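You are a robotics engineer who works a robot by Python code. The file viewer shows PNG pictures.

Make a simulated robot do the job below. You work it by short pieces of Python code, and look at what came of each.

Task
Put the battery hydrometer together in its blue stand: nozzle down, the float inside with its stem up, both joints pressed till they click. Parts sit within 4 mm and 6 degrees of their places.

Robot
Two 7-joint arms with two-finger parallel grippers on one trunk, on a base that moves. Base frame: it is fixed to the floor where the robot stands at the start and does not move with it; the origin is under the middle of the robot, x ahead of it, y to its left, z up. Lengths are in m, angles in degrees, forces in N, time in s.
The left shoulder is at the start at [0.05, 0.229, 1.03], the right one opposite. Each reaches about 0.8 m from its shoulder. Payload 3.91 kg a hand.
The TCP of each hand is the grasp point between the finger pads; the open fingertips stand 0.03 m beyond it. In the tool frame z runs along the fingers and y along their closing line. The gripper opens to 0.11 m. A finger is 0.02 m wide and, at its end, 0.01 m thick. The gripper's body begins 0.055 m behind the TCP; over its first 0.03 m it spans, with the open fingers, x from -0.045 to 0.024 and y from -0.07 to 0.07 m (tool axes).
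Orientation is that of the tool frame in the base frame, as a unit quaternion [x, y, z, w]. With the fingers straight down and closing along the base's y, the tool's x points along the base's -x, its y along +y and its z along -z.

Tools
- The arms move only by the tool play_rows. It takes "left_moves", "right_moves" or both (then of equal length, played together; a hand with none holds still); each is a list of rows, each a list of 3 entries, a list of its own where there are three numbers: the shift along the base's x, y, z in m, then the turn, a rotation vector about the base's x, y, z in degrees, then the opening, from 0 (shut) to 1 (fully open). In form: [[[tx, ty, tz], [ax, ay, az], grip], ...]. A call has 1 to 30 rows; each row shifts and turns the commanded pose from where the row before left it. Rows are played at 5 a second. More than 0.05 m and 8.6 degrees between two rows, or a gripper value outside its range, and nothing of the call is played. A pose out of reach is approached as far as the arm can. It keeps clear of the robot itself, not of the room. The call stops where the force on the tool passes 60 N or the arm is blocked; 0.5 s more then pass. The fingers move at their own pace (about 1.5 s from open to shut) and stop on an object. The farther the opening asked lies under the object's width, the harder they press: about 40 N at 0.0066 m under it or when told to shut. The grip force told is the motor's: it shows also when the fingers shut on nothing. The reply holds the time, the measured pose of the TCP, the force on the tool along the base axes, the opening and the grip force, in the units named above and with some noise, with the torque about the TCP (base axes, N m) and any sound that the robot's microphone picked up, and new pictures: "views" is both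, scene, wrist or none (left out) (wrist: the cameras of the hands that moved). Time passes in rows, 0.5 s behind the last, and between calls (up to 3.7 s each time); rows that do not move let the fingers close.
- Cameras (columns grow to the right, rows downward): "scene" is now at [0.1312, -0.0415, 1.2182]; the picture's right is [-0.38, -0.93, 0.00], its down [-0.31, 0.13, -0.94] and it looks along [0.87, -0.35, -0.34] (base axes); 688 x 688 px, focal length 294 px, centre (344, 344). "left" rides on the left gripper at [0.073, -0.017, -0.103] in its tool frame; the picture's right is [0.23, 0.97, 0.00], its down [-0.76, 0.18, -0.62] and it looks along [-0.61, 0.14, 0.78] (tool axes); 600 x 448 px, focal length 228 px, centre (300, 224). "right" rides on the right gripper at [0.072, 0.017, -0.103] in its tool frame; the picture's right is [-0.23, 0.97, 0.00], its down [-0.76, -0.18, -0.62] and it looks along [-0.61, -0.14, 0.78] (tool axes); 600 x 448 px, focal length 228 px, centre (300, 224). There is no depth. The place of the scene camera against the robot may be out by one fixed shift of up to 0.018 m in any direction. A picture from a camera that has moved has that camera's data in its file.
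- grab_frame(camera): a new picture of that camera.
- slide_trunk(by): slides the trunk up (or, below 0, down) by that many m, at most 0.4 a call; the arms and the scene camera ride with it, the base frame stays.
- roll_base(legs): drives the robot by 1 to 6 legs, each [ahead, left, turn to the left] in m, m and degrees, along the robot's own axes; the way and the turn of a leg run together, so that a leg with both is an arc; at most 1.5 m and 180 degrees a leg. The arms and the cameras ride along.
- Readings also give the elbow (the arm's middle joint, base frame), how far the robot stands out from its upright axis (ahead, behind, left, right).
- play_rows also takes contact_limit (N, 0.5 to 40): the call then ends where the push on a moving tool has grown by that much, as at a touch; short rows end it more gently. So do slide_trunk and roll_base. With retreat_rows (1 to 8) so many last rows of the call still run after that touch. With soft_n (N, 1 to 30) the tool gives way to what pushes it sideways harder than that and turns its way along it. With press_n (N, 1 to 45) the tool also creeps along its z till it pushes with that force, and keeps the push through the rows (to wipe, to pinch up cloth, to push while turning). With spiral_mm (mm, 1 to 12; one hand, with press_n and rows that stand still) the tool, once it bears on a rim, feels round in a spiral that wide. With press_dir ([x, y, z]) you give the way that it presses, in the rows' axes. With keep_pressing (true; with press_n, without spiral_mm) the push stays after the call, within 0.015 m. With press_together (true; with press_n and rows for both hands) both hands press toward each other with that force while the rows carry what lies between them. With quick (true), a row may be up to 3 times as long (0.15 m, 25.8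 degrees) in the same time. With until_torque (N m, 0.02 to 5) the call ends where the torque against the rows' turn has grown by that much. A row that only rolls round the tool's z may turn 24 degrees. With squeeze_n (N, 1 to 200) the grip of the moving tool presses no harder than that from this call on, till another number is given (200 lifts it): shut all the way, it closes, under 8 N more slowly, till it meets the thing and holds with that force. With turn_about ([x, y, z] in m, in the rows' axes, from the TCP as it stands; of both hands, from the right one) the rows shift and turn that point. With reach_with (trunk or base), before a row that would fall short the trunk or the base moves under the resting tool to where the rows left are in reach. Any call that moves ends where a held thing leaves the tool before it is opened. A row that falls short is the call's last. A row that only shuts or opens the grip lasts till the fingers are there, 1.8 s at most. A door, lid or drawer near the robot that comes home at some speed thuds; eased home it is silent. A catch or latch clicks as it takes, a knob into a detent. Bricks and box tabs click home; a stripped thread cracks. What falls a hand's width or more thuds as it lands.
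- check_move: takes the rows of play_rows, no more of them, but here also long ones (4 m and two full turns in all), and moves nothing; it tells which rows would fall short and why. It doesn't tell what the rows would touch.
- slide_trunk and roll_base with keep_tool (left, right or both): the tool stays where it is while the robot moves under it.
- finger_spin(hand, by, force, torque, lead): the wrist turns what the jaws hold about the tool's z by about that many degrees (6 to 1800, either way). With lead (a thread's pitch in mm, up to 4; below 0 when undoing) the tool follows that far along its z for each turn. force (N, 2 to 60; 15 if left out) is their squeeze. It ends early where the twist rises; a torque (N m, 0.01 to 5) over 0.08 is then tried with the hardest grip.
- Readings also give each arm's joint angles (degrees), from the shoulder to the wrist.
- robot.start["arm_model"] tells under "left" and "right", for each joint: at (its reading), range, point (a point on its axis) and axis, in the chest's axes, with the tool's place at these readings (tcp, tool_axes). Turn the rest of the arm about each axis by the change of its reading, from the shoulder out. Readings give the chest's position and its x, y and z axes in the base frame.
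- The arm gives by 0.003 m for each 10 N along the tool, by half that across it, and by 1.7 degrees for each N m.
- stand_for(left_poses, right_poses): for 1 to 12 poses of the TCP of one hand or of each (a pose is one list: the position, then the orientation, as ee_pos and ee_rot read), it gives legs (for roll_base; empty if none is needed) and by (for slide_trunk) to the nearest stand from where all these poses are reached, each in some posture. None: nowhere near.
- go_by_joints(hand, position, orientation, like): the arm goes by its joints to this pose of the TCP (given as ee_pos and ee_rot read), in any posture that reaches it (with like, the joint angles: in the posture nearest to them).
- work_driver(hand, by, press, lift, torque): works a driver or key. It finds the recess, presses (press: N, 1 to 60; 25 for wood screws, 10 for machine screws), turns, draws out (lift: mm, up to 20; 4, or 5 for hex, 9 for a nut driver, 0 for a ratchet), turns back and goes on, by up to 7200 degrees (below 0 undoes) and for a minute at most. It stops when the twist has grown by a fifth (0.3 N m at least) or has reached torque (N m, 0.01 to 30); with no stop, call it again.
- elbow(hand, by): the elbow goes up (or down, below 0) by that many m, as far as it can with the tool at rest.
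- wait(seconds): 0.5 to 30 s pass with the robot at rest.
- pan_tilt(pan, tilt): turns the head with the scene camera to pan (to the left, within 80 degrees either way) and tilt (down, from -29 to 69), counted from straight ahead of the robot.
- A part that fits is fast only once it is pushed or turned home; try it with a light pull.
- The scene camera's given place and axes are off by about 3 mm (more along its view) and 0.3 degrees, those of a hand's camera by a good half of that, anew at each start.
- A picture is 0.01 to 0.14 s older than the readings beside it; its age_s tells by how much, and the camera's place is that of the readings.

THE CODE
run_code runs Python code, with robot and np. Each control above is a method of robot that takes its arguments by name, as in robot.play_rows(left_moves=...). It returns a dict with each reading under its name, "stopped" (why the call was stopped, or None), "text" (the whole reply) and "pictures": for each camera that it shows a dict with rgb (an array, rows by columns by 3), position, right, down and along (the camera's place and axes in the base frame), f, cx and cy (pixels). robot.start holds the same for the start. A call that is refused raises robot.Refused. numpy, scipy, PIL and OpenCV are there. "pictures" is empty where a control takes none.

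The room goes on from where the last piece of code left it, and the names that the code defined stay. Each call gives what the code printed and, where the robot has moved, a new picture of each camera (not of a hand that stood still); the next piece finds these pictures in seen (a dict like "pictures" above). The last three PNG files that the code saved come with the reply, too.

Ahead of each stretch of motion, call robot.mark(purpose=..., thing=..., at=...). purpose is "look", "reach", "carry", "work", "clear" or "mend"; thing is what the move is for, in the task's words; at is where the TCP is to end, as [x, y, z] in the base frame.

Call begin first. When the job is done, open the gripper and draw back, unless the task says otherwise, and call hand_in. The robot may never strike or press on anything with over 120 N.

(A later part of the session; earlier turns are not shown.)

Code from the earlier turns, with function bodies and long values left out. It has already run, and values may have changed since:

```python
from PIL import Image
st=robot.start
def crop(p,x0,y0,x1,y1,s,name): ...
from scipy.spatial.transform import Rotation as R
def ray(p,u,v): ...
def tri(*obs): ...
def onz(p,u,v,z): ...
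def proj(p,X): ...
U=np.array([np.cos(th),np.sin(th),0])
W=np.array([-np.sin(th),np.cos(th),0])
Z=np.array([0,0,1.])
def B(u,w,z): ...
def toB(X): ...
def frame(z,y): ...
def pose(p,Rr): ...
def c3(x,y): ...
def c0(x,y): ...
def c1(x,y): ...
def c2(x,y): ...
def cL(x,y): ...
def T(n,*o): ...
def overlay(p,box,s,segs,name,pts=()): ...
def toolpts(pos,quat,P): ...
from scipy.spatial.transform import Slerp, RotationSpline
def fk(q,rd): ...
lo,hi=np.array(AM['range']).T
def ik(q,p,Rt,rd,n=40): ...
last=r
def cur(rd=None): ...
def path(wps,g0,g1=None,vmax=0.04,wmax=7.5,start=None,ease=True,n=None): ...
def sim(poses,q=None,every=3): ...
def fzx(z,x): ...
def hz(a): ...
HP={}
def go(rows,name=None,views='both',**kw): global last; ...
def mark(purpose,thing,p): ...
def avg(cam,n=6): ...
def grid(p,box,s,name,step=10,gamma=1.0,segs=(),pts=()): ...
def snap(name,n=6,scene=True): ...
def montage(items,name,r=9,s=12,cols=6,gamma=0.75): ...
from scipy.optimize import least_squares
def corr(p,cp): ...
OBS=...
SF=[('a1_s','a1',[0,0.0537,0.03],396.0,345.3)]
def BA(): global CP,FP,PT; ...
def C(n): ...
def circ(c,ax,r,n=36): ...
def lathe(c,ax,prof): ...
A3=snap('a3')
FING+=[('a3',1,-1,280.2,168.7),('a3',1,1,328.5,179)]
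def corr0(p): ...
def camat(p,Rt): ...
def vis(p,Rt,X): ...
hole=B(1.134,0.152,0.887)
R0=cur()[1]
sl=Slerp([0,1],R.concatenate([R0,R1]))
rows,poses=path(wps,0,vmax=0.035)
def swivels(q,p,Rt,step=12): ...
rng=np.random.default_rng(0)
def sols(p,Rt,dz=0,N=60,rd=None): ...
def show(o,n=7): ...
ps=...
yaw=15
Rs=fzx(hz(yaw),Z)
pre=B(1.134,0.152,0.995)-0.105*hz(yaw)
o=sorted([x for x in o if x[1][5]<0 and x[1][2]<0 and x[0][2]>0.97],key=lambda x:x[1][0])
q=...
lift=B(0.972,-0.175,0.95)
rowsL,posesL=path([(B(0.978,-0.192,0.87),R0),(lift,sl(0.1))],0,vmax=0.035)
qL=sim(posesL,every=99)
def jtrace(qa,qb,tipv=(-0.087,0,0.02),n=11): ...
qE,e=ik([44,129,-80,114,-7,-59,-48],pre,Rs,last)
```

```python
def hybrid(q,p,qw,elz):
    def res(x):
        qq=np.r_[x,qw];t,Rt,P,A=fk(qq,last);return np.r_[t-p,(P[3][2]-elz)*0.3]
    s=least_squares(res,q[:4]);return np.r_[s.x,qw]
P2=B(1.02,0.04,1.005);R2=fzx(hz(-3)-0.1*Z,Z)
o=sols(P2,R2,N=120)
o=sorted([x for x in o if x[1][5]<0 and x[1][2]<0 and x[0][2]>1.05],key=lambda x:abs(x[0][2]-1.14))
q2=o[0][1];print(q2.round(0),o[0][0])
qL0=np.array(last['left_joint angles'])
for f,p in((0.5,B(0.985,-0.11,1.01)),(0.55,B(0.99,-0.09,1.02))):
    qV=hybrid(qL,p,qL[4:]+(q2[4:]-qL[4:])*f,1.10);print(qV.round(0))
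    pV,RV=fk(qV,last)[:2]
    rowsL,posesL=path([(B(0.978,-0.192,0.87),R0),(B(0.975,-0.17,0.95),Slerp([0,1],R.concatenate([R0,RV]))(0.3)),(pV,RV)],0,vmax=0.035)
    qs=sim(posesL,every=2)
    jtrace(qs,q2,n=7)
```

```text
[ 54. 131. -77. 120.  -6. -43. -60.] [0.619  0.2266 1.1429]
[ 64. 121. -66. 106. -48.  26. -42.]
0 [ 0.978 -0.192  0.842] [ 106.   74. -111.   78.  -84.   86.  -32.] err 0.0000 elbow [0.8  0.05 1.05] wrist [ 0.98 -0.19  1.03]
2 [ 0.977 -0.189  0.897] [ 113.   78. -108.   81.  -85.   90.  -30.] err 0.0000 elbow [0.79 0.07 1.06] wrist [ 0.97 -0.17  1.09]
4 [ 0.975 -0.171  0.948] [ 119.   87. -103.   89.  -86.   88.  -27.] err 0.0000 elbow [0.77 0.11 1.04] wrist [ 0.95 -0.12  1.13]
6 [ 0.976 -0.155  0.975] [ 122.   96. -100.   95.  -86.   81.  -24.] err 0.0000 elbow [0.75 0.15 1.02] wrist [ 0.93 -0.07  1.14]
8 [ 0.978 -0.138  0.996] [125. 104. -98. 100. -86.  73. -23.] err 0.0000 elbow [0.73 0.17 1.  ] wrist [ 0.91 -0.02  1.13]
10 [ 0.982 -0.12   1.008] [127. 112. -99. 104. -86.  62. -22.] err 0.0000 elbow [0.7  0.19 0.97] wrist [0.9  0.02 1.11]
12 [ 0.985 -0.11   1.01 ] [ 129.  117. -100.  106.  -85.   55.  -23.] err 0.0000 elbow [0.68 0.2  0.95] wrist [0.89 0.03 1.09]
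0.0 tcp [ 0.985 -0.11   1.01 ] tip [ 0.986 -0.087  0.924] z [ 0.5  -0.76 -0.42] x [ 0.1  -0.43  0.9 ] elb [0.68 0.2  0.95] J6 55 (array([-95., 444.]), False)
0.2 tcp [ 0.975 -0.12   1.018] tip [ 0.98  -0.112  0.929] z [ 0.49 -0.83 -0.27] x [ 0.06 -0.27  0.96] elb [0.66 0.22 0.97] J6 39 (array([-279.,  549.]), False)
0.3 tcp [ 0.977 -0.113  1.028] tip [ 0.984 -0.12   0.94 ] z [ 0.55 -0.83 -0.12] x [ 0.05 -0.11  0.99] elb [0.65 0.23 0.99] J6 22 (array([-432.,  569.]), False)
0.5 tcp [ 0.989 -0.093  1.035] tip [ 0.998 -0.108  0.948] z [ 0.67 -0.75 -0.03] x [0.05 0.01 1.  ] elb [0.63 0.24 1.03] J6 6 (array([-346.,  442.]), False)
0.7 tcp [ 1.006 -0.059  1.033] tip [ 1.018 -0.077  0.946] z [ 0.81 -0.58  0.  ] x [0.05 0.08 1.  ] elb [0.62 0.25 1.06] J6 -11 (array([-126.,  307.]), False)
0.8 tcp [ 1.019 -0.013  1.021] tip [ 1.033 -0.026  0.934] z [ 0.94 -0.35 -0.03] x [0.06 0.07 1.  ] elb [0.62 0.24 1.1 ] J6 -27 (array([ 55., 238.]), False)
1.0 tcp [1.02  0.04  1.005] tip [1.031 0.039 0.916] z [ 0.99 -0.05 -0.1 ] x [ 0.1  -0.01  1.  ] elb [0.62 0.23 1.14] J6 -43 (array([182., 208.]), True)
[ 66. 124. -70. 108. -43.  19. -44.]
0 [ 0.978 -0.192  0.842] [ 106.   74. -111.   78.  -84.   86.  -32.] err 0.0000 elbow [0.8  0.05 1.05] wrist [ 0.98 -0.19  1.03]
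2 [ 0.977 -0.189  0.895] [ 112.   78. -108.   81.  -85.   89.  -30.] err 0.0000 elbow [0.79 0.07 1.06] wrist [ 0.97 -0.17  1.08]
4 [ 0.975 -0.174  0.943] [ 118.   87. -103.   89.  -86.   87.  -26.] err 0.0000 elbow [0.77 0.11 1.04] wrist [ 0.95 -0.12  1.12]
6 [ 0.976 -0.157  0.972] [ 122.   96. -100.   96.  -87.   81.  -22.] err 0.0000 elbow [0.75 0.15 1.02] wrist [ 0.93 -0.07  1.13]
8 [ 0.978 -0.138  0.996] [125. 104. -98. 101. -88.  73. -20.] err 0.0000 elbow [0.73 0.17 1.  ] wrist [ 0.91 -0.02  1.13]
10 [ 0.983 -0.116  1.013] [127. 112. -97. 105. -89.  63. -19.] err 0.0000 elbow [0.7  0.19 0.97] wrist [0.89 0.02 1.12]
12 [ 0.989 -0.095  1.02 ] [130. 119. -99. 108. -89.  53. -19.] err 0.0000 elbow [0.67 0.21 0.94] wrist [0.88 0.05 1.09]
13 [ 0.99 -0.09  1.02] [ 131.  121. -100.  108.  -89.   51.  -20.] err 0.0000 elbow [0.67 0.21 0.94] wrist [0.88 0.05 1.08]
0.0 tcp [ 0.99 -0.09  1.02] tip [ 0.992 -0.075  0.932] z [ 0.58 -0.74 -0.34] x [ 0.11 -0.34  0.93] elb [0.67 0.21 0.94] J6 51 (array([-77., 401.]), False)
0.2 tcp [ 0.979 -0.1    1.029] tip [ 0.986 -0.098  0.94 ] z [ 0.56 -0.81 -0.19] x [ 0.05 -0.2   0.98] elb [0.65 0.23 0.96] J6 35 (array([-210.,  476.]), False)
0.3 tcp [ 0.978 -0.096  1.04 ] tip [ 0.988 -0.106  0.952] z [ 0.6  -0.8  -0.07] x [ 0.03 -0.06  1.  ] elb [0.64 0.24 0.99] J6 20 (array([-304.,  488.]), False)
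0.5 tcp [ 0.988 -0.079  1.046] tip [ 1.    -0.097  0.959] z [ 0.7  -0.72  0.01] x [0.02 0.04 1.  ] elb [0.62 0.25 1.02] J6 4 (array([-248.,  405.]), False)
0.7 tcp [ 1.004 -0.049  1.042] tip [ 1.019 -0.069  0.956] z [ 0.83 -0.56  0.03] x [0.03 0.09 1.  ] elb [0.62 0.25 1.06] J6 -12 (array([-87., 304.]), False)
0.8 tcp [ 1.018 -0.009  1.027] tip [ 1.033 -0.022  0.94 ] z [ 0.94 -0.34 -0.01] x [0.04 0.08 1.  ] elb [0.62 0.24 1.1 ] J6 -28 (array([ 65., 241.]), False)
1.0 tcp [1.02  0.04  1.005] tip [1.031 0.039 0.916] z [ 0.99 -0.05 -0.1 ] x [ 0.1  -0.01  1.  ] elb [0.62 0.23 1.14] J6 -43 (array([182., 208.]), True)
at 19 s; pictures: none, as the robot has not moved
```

```python
pV=B(0.985,-0.125,1.005);RV=fzx(B(0.48,-0.70,-0.53),B(0.12,-0.52,0.85))
rowsL,posesL=path([(B(0.978,-0.192,0.868),R0),(B(0.977,-0.175,0.945),Slerp([0,1],R.concatenate([R0,RV]))(0.35)),(pV,RV)],0,vmax=0.035)
print(len(rowsL),robot.check_move(left_moves=rowsL)['text'])
mark('carry','nozzle',B(1.115,0.147,0.90))
r=go(rowsL,'b0')
jtrace(np.array(r['left_joint angles']),q2,n=7)
```

```text
12 every row is in reach
stopped: None | t 21.5 | tcp [ 0.9858 -0.1246  1.0042] z [ 0.482 -0.7   -0.527] x [ 0.132 -0.536  0.834]
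  F [0.3 1.2 0.7] T [ 0.    0.   -0.01] grip 0.0303 22.5 q [129.2, 112.5, -101.3, 106.0, -90.0, 60.3, -19.1] elbow [0.699 0.191 0.965] chest z 1.0302
  >> left joints allow a turn about the tool's z of: [150.0, -190.0]
0.0 tcp [ 0.984 -0.125  1.003] tip [ 0.982 -0.092  0.92 ] z [ 0.48 -0.7  -0.53] x [ 0.13 -0.54  0.83] elb [0.7  0.19 0.96] J6 60 (array([-61., 430.]), False)
0.2 tcp [ 0.971 -0.14   1.006] tip [ 0.973 -0.124  0.918] z [ 0.44 -0.82 -0.36] x [ 0.08 -0.37  0.93] elb [0.68 0.21 0.98] J6 43 (array([-298.,  584.]), False)
0.3 tcp [ 0.97  -0.135  1.016] tip [ 0.974 -0.137  0.927] z [ 0.49 -0.85 -0.19] x [ 0.07 -0.18  0.98] elb [0.66 0.23 1.  ] J6 26 (array([-610.,  688.]), False)
0.5 tcp [ 0.983 -0.113  1.025] tip [ 0.988 -0.126  0.937] z [ 0.62 -0.78 -0.07] x [ 0.08 -0.03  1.  ] elb [0.64 0.24 1.03] J6 8 (array([-551.,  526.]), False)
0.7 tcp [ 1.002 -0.074  1.026] tip [ 1.012 -0.092  0.939] z [ 0.78 -0.62 -0.02] x [0.07 0.06 1.  ] elb [0.63 0.24 1.06] J6 -9 (array([-208.,  322.]), False)
0.8 tcp [ 1.018 -0.021  1.018] tip [ 1.031 -0.035  0.93 ] z [ 0.93 -0.37 -0.04] x [0.07 0.07 1.  ] elb [0.62 0.24 1.1 ] J6 -26 (array([ 34., 236.]), False)
1.0 tcp [1.02  0.04  1.005] tip [1.031 0.039 0.916] z [ 0.99 -0.05 -0.1 ] x [ 0.1  -0.01  1.  ] elb [0.62 0.23 1.14] J6 -43 (array([182., 208.]), True)
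at 22 s; pictures: scene, left
```

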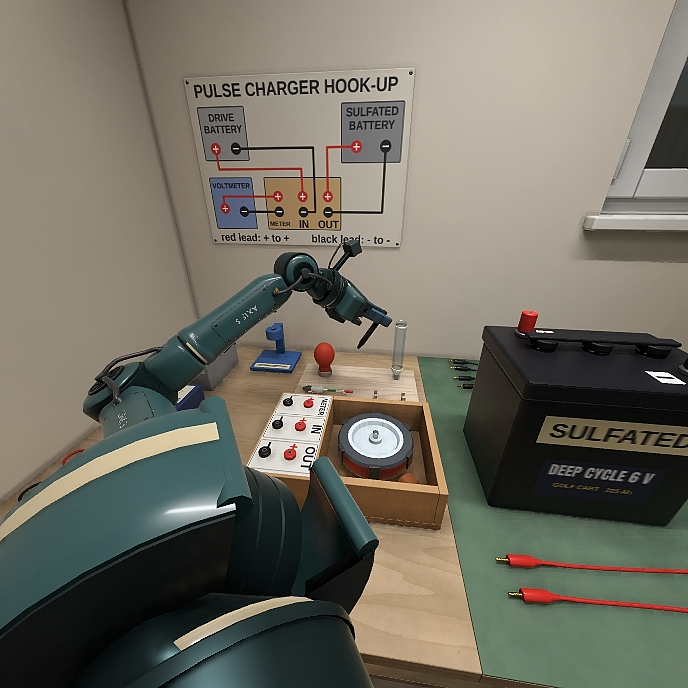

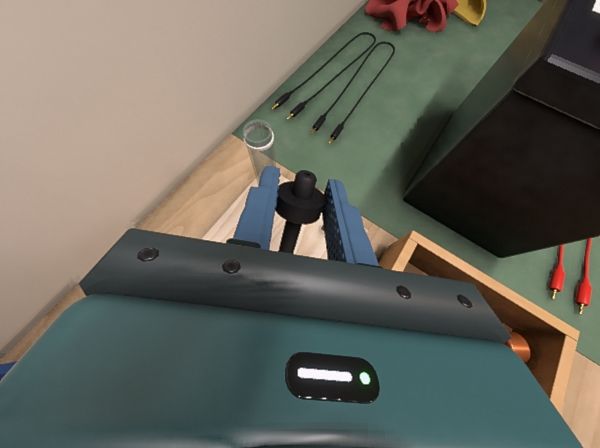

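```python
B0=snap('b0',n=8)
def report(r,name=None):
    global last
    last=r
    p,Rt=cur(r);M=Rt.as_matrix()
    print('stopped:',r['stopped'],'| t',r['clock'],'| tcp',toB(p),'z',toB(M[:,2]).round(3),'x',toB(M[:,0]).round(3))
    print('  F',toB(r['left_ft_force']).round(1),'T',toB(r['left_ft_torque']).round(2),'grip',r['left_gripper_width'],r['left_gripper_force'],'q',r['left_joint angles'],'elbow',toB(r['left_elbow']).round(3),'chest z',r['chest position'][2])
    known=('clock','left_','right_','trunk travel','robot x','stands out','chest','head pan')
    for l in r['text'].split('\n'):
        if not l.startswith(known): print('  >>',l)
    if name: HP[name]=dict(tcp=p,rot=Rt,width=r['left_gripper_width'])
r=robot.go_by_joints(hand='left',position=P2.tolist(),orientation=R2.as_quat().tolist(),like=[float(a) for a in q2])
report(r,'b1')
B1=snap('b1',n=8)
grid(B1,(120,150,400,270),5,'a.png',gamma=0.7);
```

```text
stopped: None | t 25.9 | tcp [1.0198 0.0394 1.0051] z [ 0.994 -0.054 -0.099] x [ 0.099 -0.005  0.995]
  F [0.8 0.6 0.3] T [-0.03 -0.01  0.03] grip 0.0303 23.3 q [52.4, 131.0, -76.9, 120.1, -6.8, -43.6, -58.1] elbow [0.62  0.223 1.151] chest z 1.0316
at 26 s; pictures: scene, left, a.png
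```

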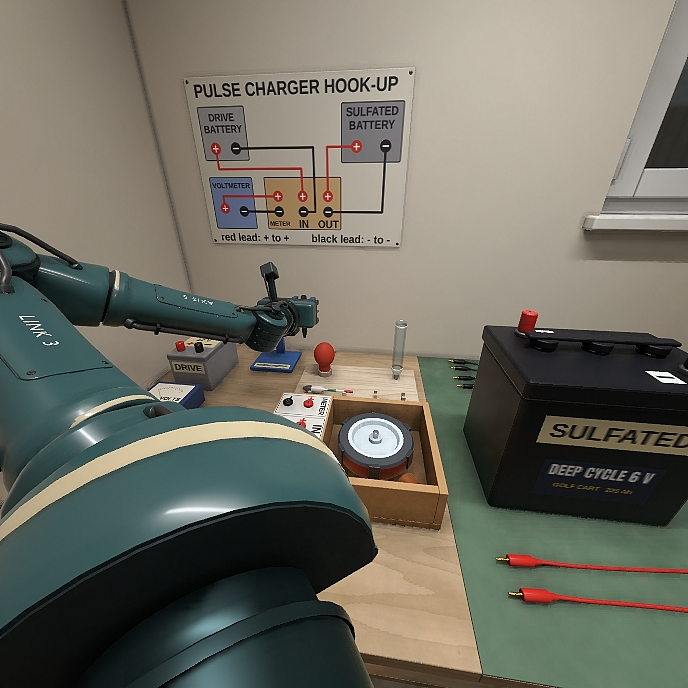

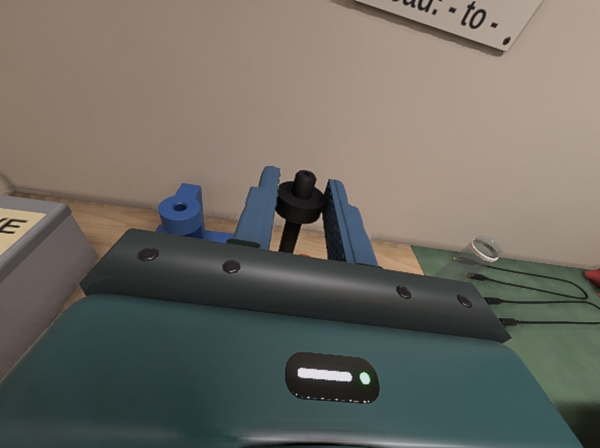

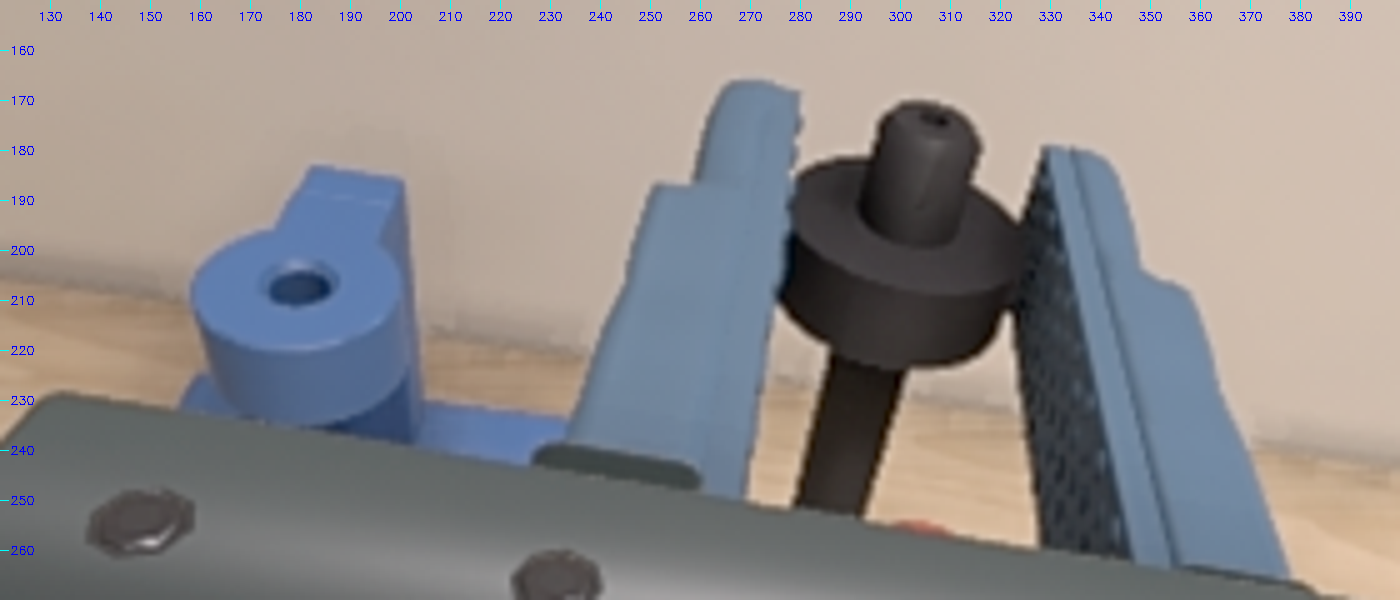

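```python
B0s=HP['b0_s']
grid(B0s,(240,312,310,382),14,'b.png',step=5)
x,e=tri((C('b1'),179.5,206.3),(C('b0_s'),273.6,328.3));print(toB(x),e)
hole=x
yaw=5;Rs=fzx(hz(yaw),Z)
pre=np.r_[hole[:2],0.992]-0.092*hz(yaw)
print(toB(pre),vis(pre,Rs,hole))
rows,poses=path([(pre,Rs)],0,vmax=0.03)
q=sim(poses);sim([(np.r_[hole[:2],0.99]-0.02*hz(yaw),Rs),(np.r_[hole[:2],0.90]-0.02*hz(yaw),Rs)],q,1)
r=go(rows,'b2');B2=snap('b2',n=8)
grid(B2,(230,160,370,270),9,'a.png',gamma=0.7);
```

```text
[1.1308 0.153  0.892 ] [0.0006, 0.0006]
[1.0392 0.1449 0.992 ] (array([281., 236.]), True)
0 [1.021 0.048 1.004] [ 53. 131. -78. 120.  -8. -44. -57.] err 0.0000 elbow [0.62 0.23 1.15] wrist [0.83 0.06 1.02]
3 [1.034 0.117 0.995] [ 60. 132. -88. 113. -18. -42. -51.] err 0.0000 elbow [0.61 0.24 1.13] wrist [0.84 0.11 1.  ]
5 [1.039 0.145 0.992] [ 62. 132. -91. 109. -22. -42. -49.] err 0.0000 elbow [0.6  0.24 1.12] wrist [0.85 0.13 0.99]
0 [1.111 0.151 0.99 ] [ 62. 121. -88.  92. -22. -35. -48.] err 0.0001 elbow [0.66 0.22 1.1 ] wrist [0.92 0.13 0.99]
1 [1.111 0.151 0.9  ] [  68.  114. -106.   87.  -35.  -43.  -34.] err 0.0000 elbow [0.68 0.21 1.07] wrist [0.92 0.13 0.9 ]
stopped: None | t 27.5 | tcp [1.0383 0.1461 0.9923] z [ 0.996  0.089 -0.002] x [ 0.002 -0.002  1.   ]
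  F [-1.  -0.6  0.4] T [-0.01  0.04  0.  ] grip 0.0303 22.7 q [62.2, 132.5, -90.7, 109.2, -21.6, -41.6, -48.9] elbow [0.605 0.24  1.122] chest z 1.0318
  >> left joints allow a turn about the tool's z of: [220.0, -350.0]
at 28 s; pictures: scene, left, b.png, a.png
```

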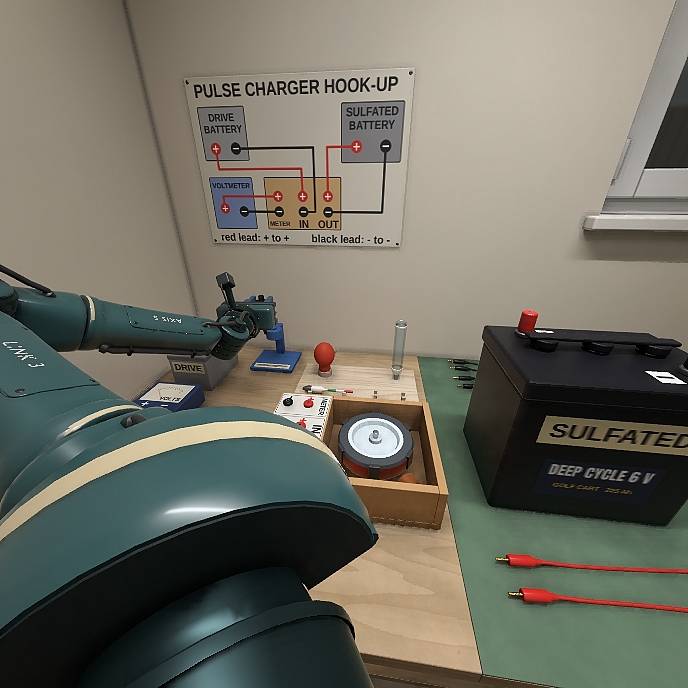

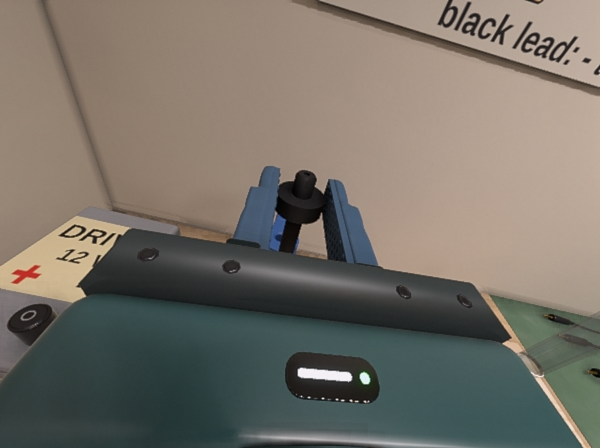

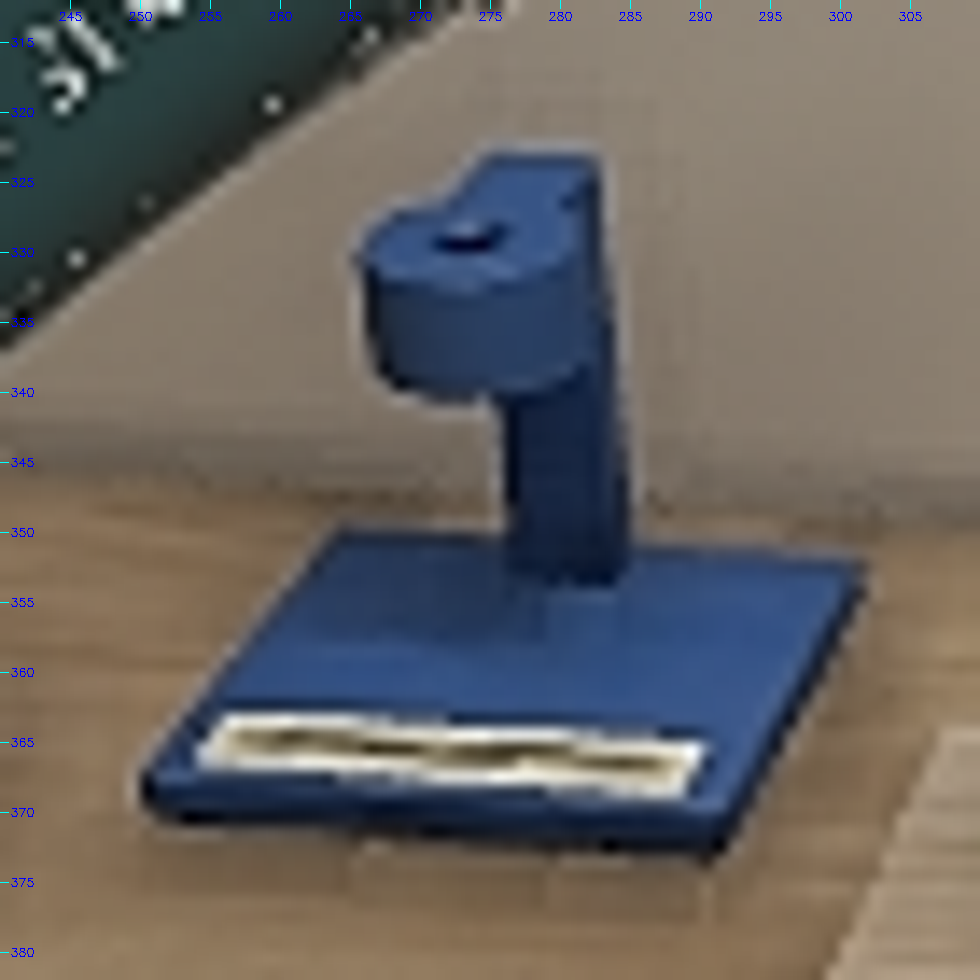

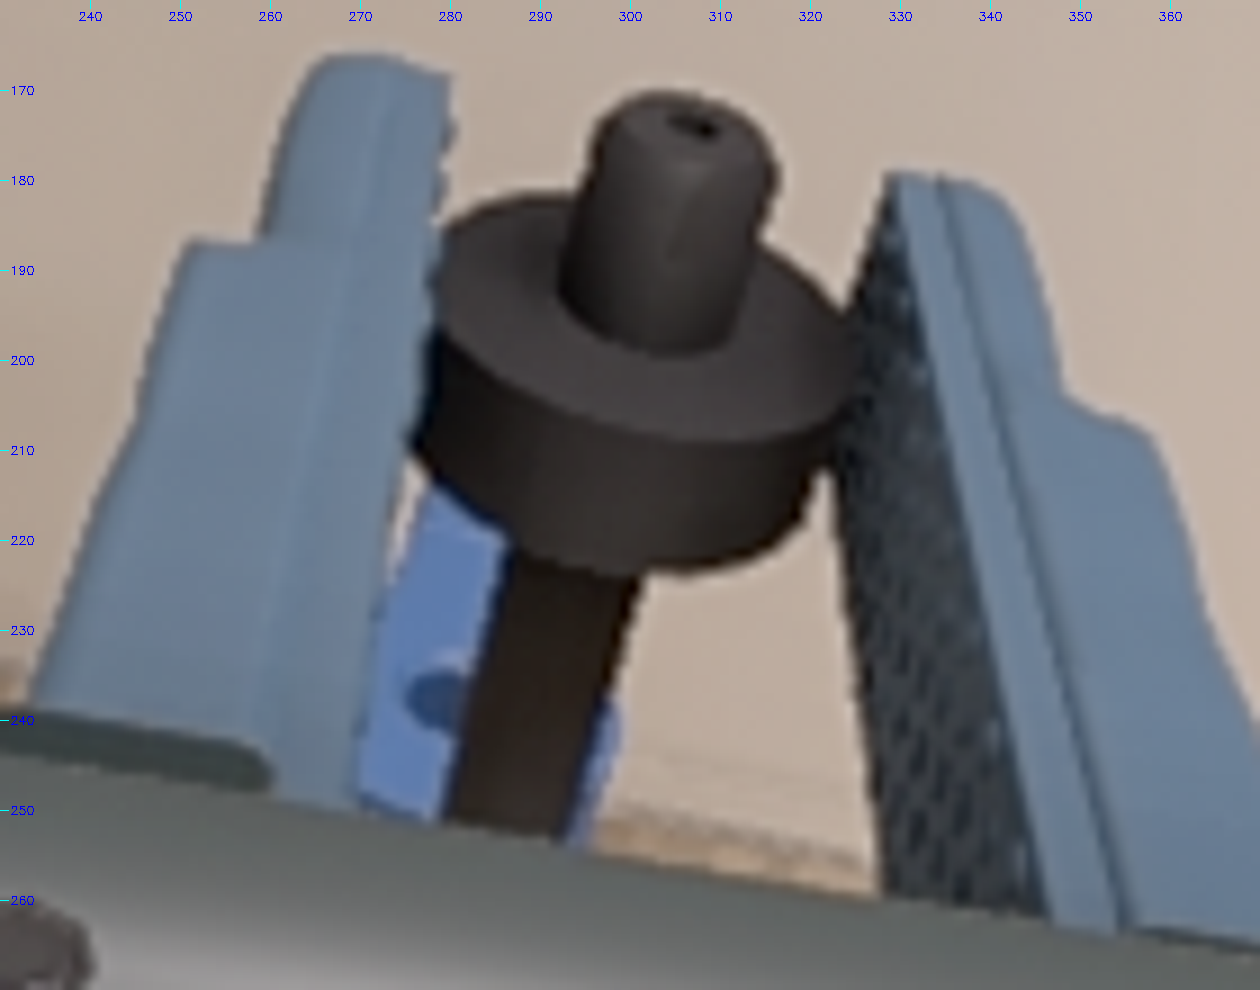

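```python
B1s=HP['b1_s']
items=[('hole',B1,179.8,207.3),('hole',B2,280.3,237.8),('hole',B0s,273.3,329.2),('postBR',B1,200.6,186),('postBR',B0s,282.7,323.3),('postBL',B1,182.3,183),
('postBL',B0s,274.8,323),('screw',B1,507,41),('screw',B0s,399,242),('matcorner',B1,411,245),('matcorner',B0,232,134),('matcorner',B0s,417,356),
('postBLcorner',B2,320,3),('postBL',B0s,212,243),('boxBRt',B0,413,231),('boxBRin',B0,411,243),('plug1',B0,272,108.5),('plug1',B1,453,259)]
montage(items,'a.png',gamma=0.7)
```

```text
at 28 s; pictures: a.png
```

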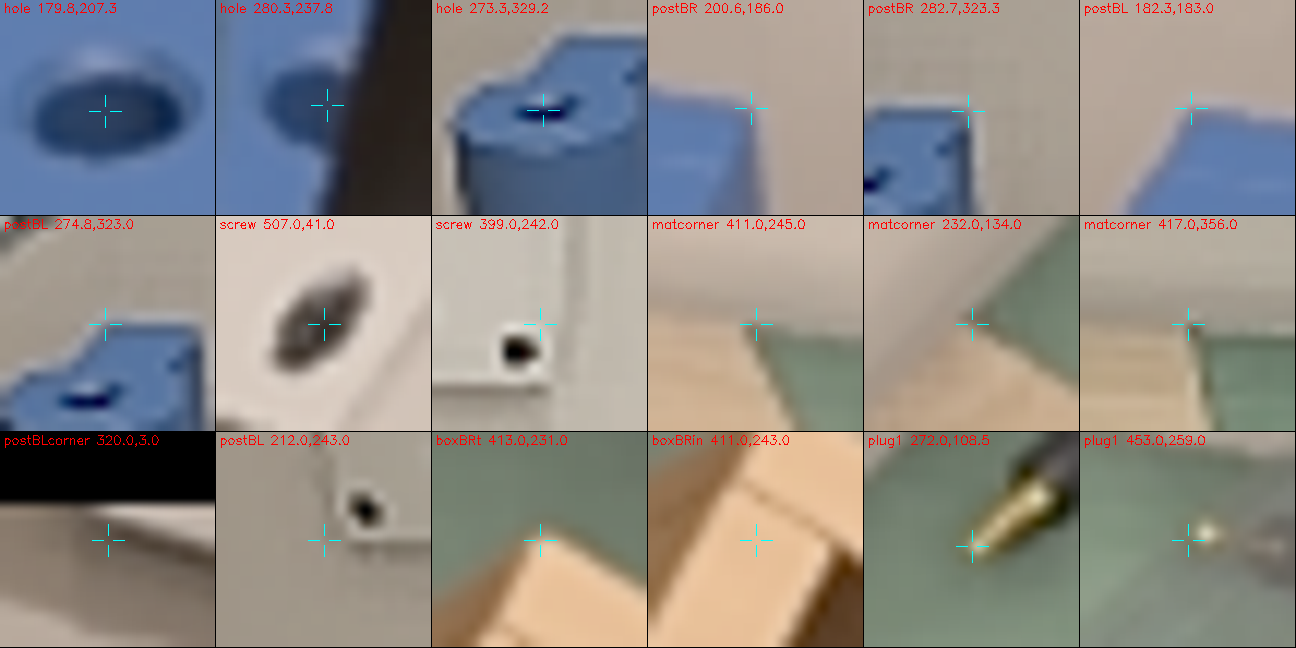

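```python
OBS['hole']=[('b1',179.9,207.7),('b2',280.7,237.9),('b0_s',273.4,329.3)]
OBS['postBR']=[('b1',200.7,185.8),('b0_s',282.7,323.2)]
OBS['postBL']=[('b1',182.2,183),('b0_s',274.8,323)]
OBS['screw']=[('b1',506.7,41),('b0_s',397.1,244.3)]
OBS['mat']=[('b1',410,244.8),('b0',231.2,133.7),('b0_s',416.9,356)]
OBS['boxBRt'].append(('b0',412.8,230.4));OBS['boxBRin'].append(('b0',417.6,243.4))
BA()
h=PT['hole']
sg=lathe(h,Z,[(0,0.0058),(0.0015,0.0073),(0.0015,0.020),(-0.0235,0.020)])
ims=[grid(C('b1'),(150,175,215,245),8,None,segs=sg),grid(C('b2'),(250,200,315,270),8,None,gamma=0.7,segs=sg),grid(C('b0_s'),(260,315,288,343),20,None,segs=sg)]
Image.fromarray(np.hstack(ims)).save('a.png')
# nozzle in the hand
tipT=np.array([-0.0867,0.0,0.0197])
NZ=[(0,0.0022),(0.015,0.0047),(0.075,0.0047),(0.075,0.0155),(0.087,0.0155),(0.087,0.0063),(0.098,0.0063),(0.1005,0.0048)]
sg=lathe(B2['tcp']+B2['rot'].apply(tipT),B2['rot'].apply([1,0,0]),NZ)
im1=grid(C('b2'),(260,160,340,260),8,None,gamma=0.6,segs=sg)
sg=lathe(B0['tcp']+B0['rot'].apply(tipT),B0['rot'].apply([1,0,0]),NZ)
im2=grid(C('b0_s'),(348,303,398,353),16,None,gamma=0.8,segs=sg)
Image.fromarray(np.hstack([im1,im2])).save('b.png')
```

```text
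hand mm [-0.2502 -2.0167 -2.8014] +- [0.3675 0.2987 0.4927] deg [0.5426 0.1374 0.1986] 
scene mm [-6.7812  3.3604  2.9013] deg [-0.057   0.0875 -0.2463] fing [0.0092 0.0296 0.0009] rms 0.6318742134730247 max 3.1564955333553417
trayBR [ 1.127  -0.2377  0.7907] [1.2 0.5 1.5]
trayFR [ 0.9295 -0.2389  0.7907] [0.5 0.5 1.5]
boxBRt [ 0.8907 -0.2379  0.8608] [0.4 0.4 0.5]
boxBRin [ 0.8787 -0.2258  0.8607] [0.4 0.4 0.5]
axle [ 0.8052 -0.14    0.8522] [0.5 0.7 0.5]
tip [ 0.9774 -0.1059  0.8112] [0.6 0.8 1.1]
fl_end [ 0.9784 -0.0835  0.8092] [1.1 0.8 1.7]
fl_tip [0.9771 0.0368 0.8085] [1.4 1.1 1.7]
boxfoot [ 0.8893 -0.2376  0.783 ] [0.6 0.6 1.2]
rest1 [ 0.9902 -0.2034  0.7866] [0.6 1.8 5.1]
rest2 [ 0.9667 -0.2033  0.7863] [0.3 1.9 4.5]
plugend [ 0.9786 -0.2066  0.8116] [0.3 0.5 1.1]
hole [1.1296 0.1538 0.891 ] [1.9 0.5 1.6]
postBR [1.1755 0.1429 0.8911] [6.1 0.7 4.2]
postBL [1.1757 0.1659 0.8906] [6.6 0.7 4.4]
screw [ 1.2267 -0.1697  1.1104] [1.8 2.4 0.7]
mat [ 1.2276 -0.2577  0.7837] [1.7 2.2 2.3]
at 28 s; pictures: a.png, b.png
```

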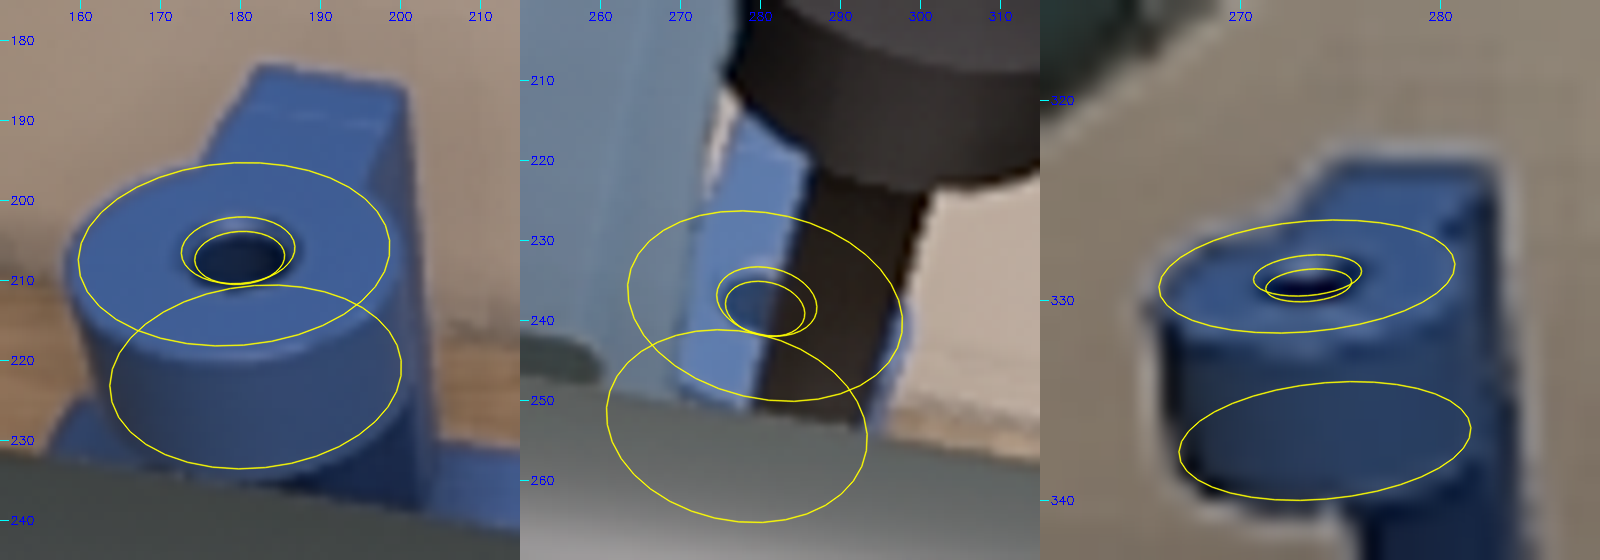

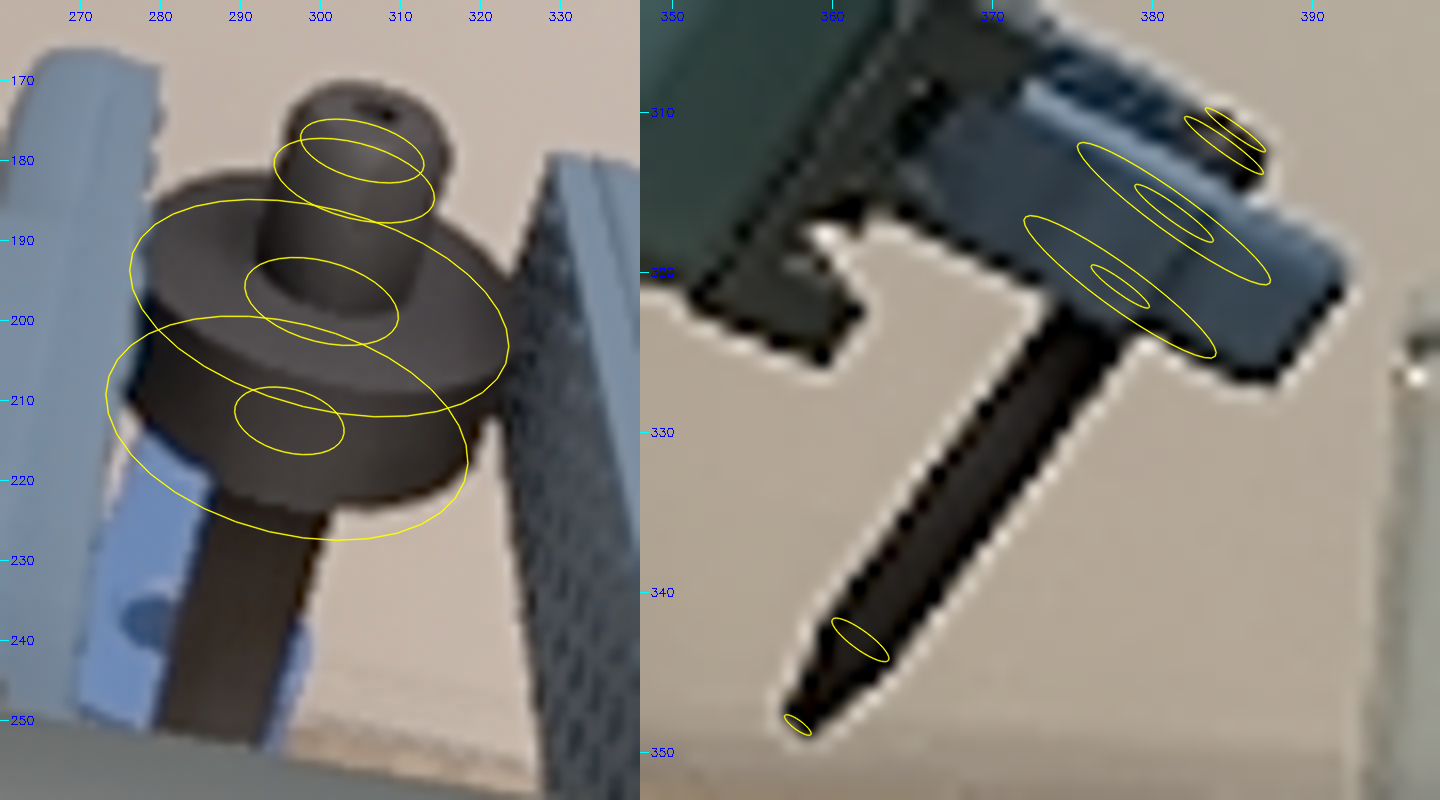

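```python
def mount(rd):
    p=rd['pictures']['left'];t=np.array(rd['left_ee_pos']);Rt=R.from_quat(rd['left_ee_rot'])
    return Rt.inv().apply(p['position']-t),Rt.inv()*R.from_matrix(np.c_[p['right'],p['down'],p['along']])
for rd in (st,last): m=mount(rd);print(m[0],m[1].as_matrix().T.ravel())
for n in('a1','a2','a3','b0','b1','b2'):
    h=HP[n];print(n,h['rot'].inv().apply(h['position']-h['tcp']),np.degrees((h['rot'].inv()*R.from_matrix(np.c_[h['right'],h['down'],h['along']])*m[1].inv()).as_rotvec()))
for i in range(4):
    f=robot.grab_frame(camera='left')['pictures']['left'];print(f['position'],f['along'])
print(last['pictures']['left']['position'],last['left_ee_pos'])
```

```text
[ 0.073  -0.0178 -0.1018] [ 0.2283  0.9736 -0.0004 -0.7617  0.1783 -0.6229 -0.6064  0.1425  0.7823]
[ 0.0747 -0.0159 -0.1028] [ 0.2271  0.9739 -0.0005 -0.7621  0.1774 -0.6227 -0.6063  0.1418  0.7825]
a1 [ 0.0716 -0.0163 -0.1029] [-0.0117 -0.1038 -0.0458]
a2 [ 0.0718 -0.0163 -0.1022] [-0.1154 -0.0001  0.0656]
a3 [ 0.0721 -0.0162 -0.103 ] [-0.0267 -0.0949  0.0053]
b0 [ 0.0713 -0.0152 -0.1034] [-0.0443  0.035   0.0056]
b1 [ 0.0721 -0.0173 -0.1037] [-0.0289 -0.0933 -0.0865]
b2 [ 0.0747 -0.0159 -0.1028] [-0. -0.  0.]
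[ 0.9292 -0.1828  1.0672] [ 0.7168 -0.3413 -0.6081]
[ 0.9292 -0.1828  1.0672] [ 0.7168 -0.3413 -0.6081]
[ 0.9292 -0.1828  1.0672] [ 0.7168 -0.3413 -0.6081]
[ 0.9292 -0.1828  1.0672] [ 0.7168 -0.3413 -0.6081]
[ 0.9292 -0.1828  1.0672] [1.0241, -0.225, 0.9923]
at 28 s; pictures: none, as the robot has not moved
```

```python
MP=np.array([0.0726,-0.0166,-0.1028])
MR=R.concatenate([mount(st)[1]]+[HP[n]['rot'].inv()*R.from_matrix(np.c_[HP[n]['right'],HP[n]['down'],HP[n]['along']]) for n in('a1','a2','a3','b0','b1','b2')]).mean()
def fixpose(h):
    h['rot']=R.from_matrix(np.c_[h['right'],h['down'],h['along']])*MR.inv();h['tcp']=h['position']-h['rot'].apply(MP);return h
for n in('a1','a2','a3','b0','b1','b2'):fixpose(HP[n]);print(n,toB(HP[n]['tcp']))
def snap(name,n=6,scene=True):
    HP[name].update(avg('left',n)[0]);fixpose(HP[name])
    if scene: HP[name+'_s']=avg('scene',n)[0]
    return HP[name]
def cur(rd=None):
    h=fixpose(dict(robot.grab_frame(camera='left')['pictures']['left']));return h['tcp'],h['rot']
FING+=[('b2',1,-1,280.0,168.5),('b2',1,1,328.5,179)]
SF.append(('b0_s','b0',[0,0.0255,0.03],389.9,324.4))
BA()
h=PT['hole']
sg=lathe(h,Z,[(0,0.006),(0.0015,0.0075),(0.0015,0.021),(-0.0235,0.021)])
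ims=[grid(C('b1'),(150,175,215,245),8,None,segs=sg),grid(C('b2'),(250,200,315,270),8,None,gamma=0.7,segs=sg),grid(C('b0_s'),(260,315,288,343),20,None,segs=sg)]
Image.fromarray(np.hstack(ims)).save('a.png')
print('in tool: tip',A3['rot'].inv().apply(PT['tip']-A3['tcp']),'plug',A3['rot'].inv().apply(PT['plugend']-A3['tcp']))
tipT=A3['rot'].inv().apply(PT['plugend']-A3['tcp'])-[0.1005,0,0]
sg=lathe(B2['tcp']+B2['rot'].apply(tipT),B2['rot'].apply([1,0,0]),NZ)
im1=grid(C('b2'),(260,160,340,260),8,None,gamma=0.6,segs=sg)
sg=lathe(B0['tcp']+B0['rot'].apply(tipT),B0['rot'].apply([1,0,0]),NZ)
im2=grid(C('b0_s'),(348,303,398,353),16,None,gamma=0.8,segs=sg)
Image.fromarray(np.hstack([im1,im2])).save('b.png')
```

```text
a1 [ 0.9301 -0.168   1.0201]
a2 [ 0.9741 -0.1925  0.8824]
a3 [ 0.9779 -0.1919  0.8304]
b0 [ 0.9842 -0.1243  1.0032]
b1 [1.0189 0.04   1.0046]
b2 [1.0384 0.1455 0.9944]
hand mm [-1.0164 -1.7251 -2.8849] +- [0.3576 0.2894 0.4808] deg [0.5499 0.1442 0.2073] 
scene mm [-6.6328  4.8171  2.0684] deg [-0.065   0.1115 -0.2132] fing [0.0092 0.0297 0.001 ] rms 0.6386564693396374 max 3.1989112532532245
trayBR [ 1.1267 -0.2369  0.7907] [1.2 0.5 1.5]
trayFR [ 0.9292 -0.2382  0.7908] [0.5 0.5 1.4]
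boxBRt [ 0.8904 -0.2372  0.8609] [0.4 0.4 0.5]
boxBRin [ 0.8785 -0.2251  0.8608] [0.4 0.4 0.4]
axle [ 0.8051 -0.1393  0.8524] [0.5 0.7 0.5]
tip [ 0.9771 -0.1053  0.8114] [0.6 0.8 1.1]
fl_end [ 0.978  -0.083   0.8095] [1.1 0.8 1.7]
fl_tip [0.9766 0.0369 0.809 ] [1.4 1.1 1.6]
boxfoot [ 0.889  -0.2369  0.7832] [0.6 0.6 1.2]
rest1 [ 0.9899 -0.2026  0.7867] [0.6 1.8 5.1]
rest2 [ 0.9664 -0.2026  0.7864] [0.3 1.9 4.5]
plugend [ 0.9783 -0.2059  0.8117] [0.3 0.5 1. ]
hole [1.1292 0.1534 0.8906] [1.9 0.5 1.6]
postBR [1.1741 0.1421 0.8914] [6.  0.7 4.1]
postBL [1.1742 0.165  0.8909] [6.5 0.7 4.3]
screw [ 1.2256 -0.1694  1.1097] [1.7 2.3 0.7]
mat [ 1.2265 -0.2571  0.7839] [1.7 2.2 2.3]
in tool: tip [-0.0866  0.0003  0.0189] plug [ 0.014  -0.0004  0.0187]
at 28 s; pictures: a.png, b.png
```

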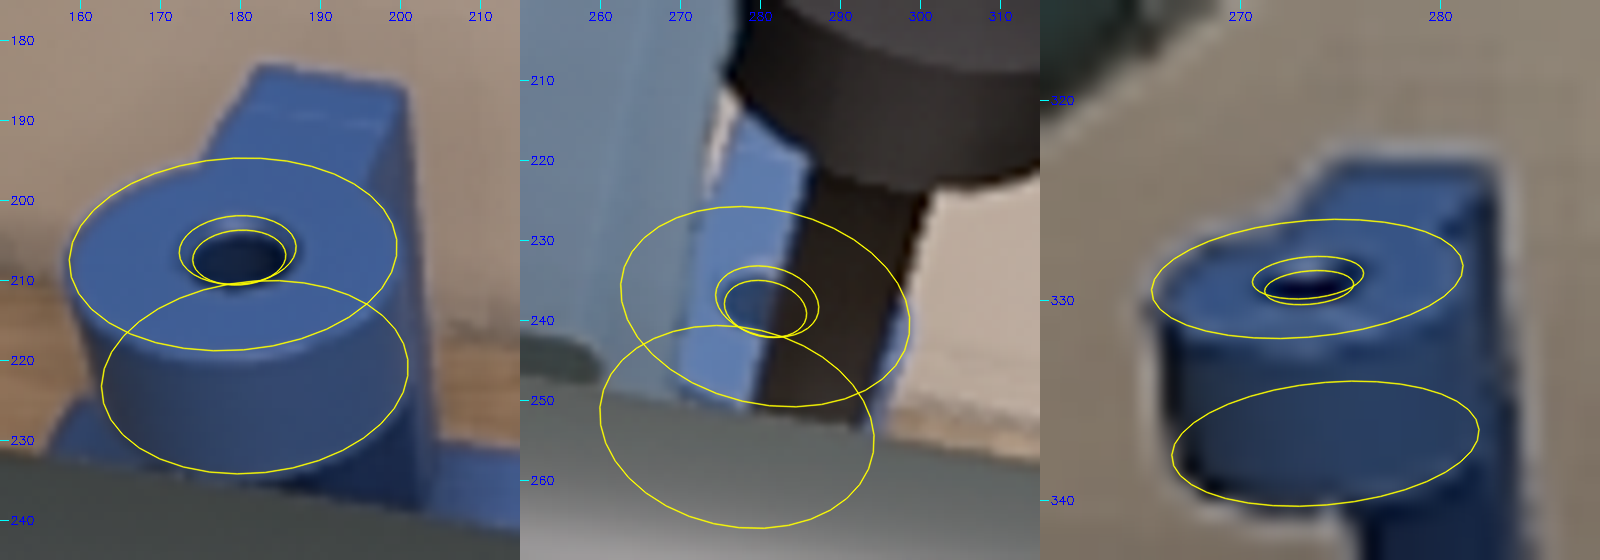

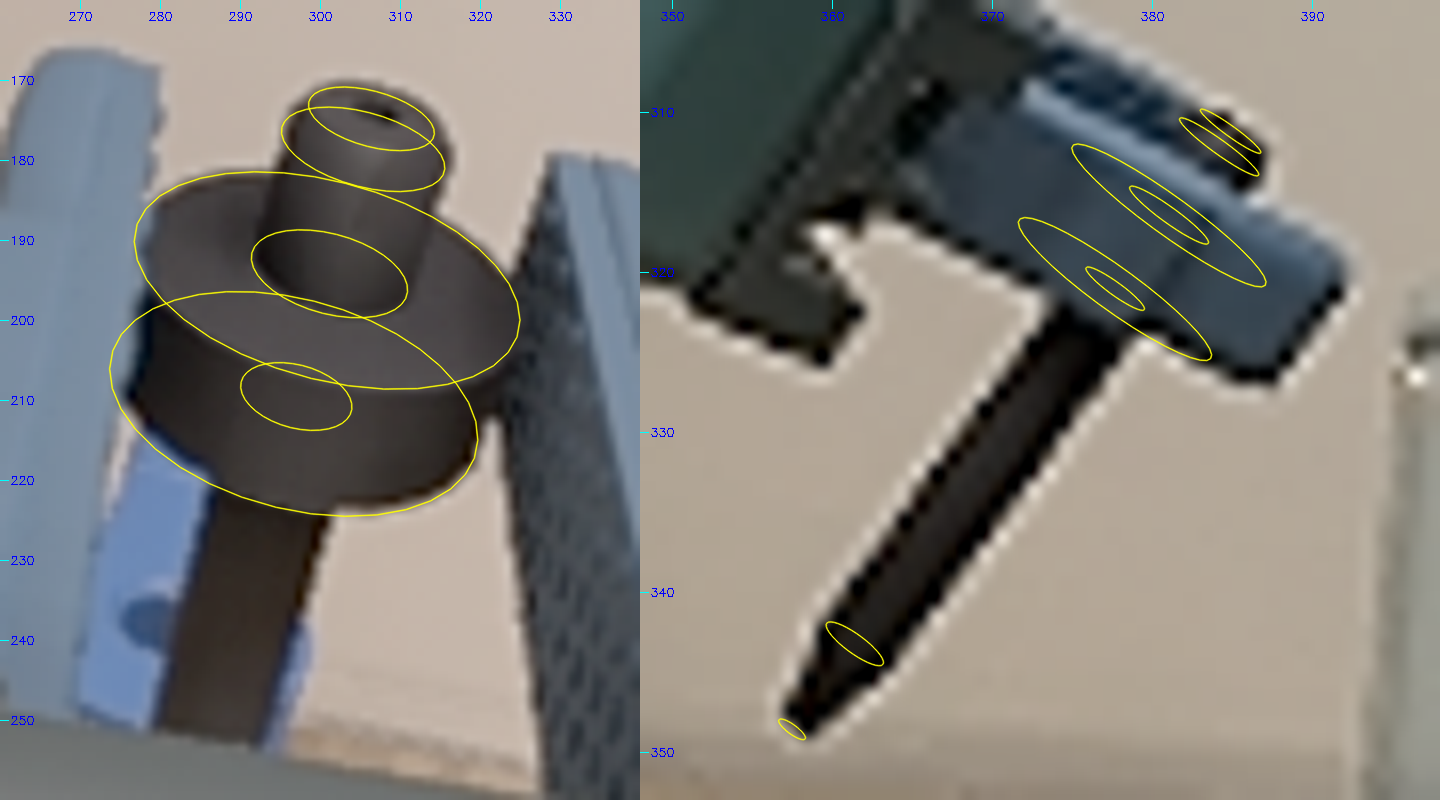

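```python
print(toB(fk([52.4,131.0,-76.9,120.1,-6.8,-43.6,-58.1],last)[0]),toB(fk(last['left_joint angles'],last)[0]))
H=B(1.130,0.1533,0.8915)
tipT=np.array([-0.0866,0.0,0.0189])
tg=H+[0,0,0.009]-Rs.apply(tipT);print(toB(tg))
p0,Rc=cur();p0=(p0+np.array(last['left_ee_pos']))/2
rows,poses=path([(tg,Rs)],0,vmax=0.025,start=(p0,Rc))
r=go(rows,'b3');B3=snap('b3',n=8);print(toB(B3['tcp']),toB(fk(last['left_joint angles'],last)[0]))
sg=lathe(B3['tcp']+B3['rot'].apply(tipT),B3['rot'].apply([1,0,0]),NZ[:3])+lathe(H,Z,[(0,0.0075),(0,0.021)])
im1=grid(C('b3_s'),(250,300,295,345),16,None,gamma=0.6);im2=grid(C('b3_s'),(250,300,295,345),16,None,gamma=0.6,segs=sg)
Image.fromarray(np.hstack([im1,im2])).save('a.png')
```

```text
[1.0214 0.04   1.0061] [1.0402 0.1461 0.9942]
[1.1112 0.1517 0.9871]
stopped: None | t 29.0 | tcp [1.1099 0.1512 0.9849] z [ 0.996  0.09  -0.001] x [ 0.001 -0.001  1.   ]
  F [ 0.   0.5 -0.2] T [-0.01  0.02  0.  ] grip 0.0303 21.9 q [61.5, 120.9, -88.5, 91.4, -22.0, -35.3, -47.4] elbow [0.655 0.225 1.1  ] chest z 1.0318
  >> left joints allow a turn about the tool's z of: [230.0, -340.0]
[1.1099 0.1512 0.9849] [1.1125 0.1518 0.9868]
at 29 s; pictures: scene, left, a.png
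```

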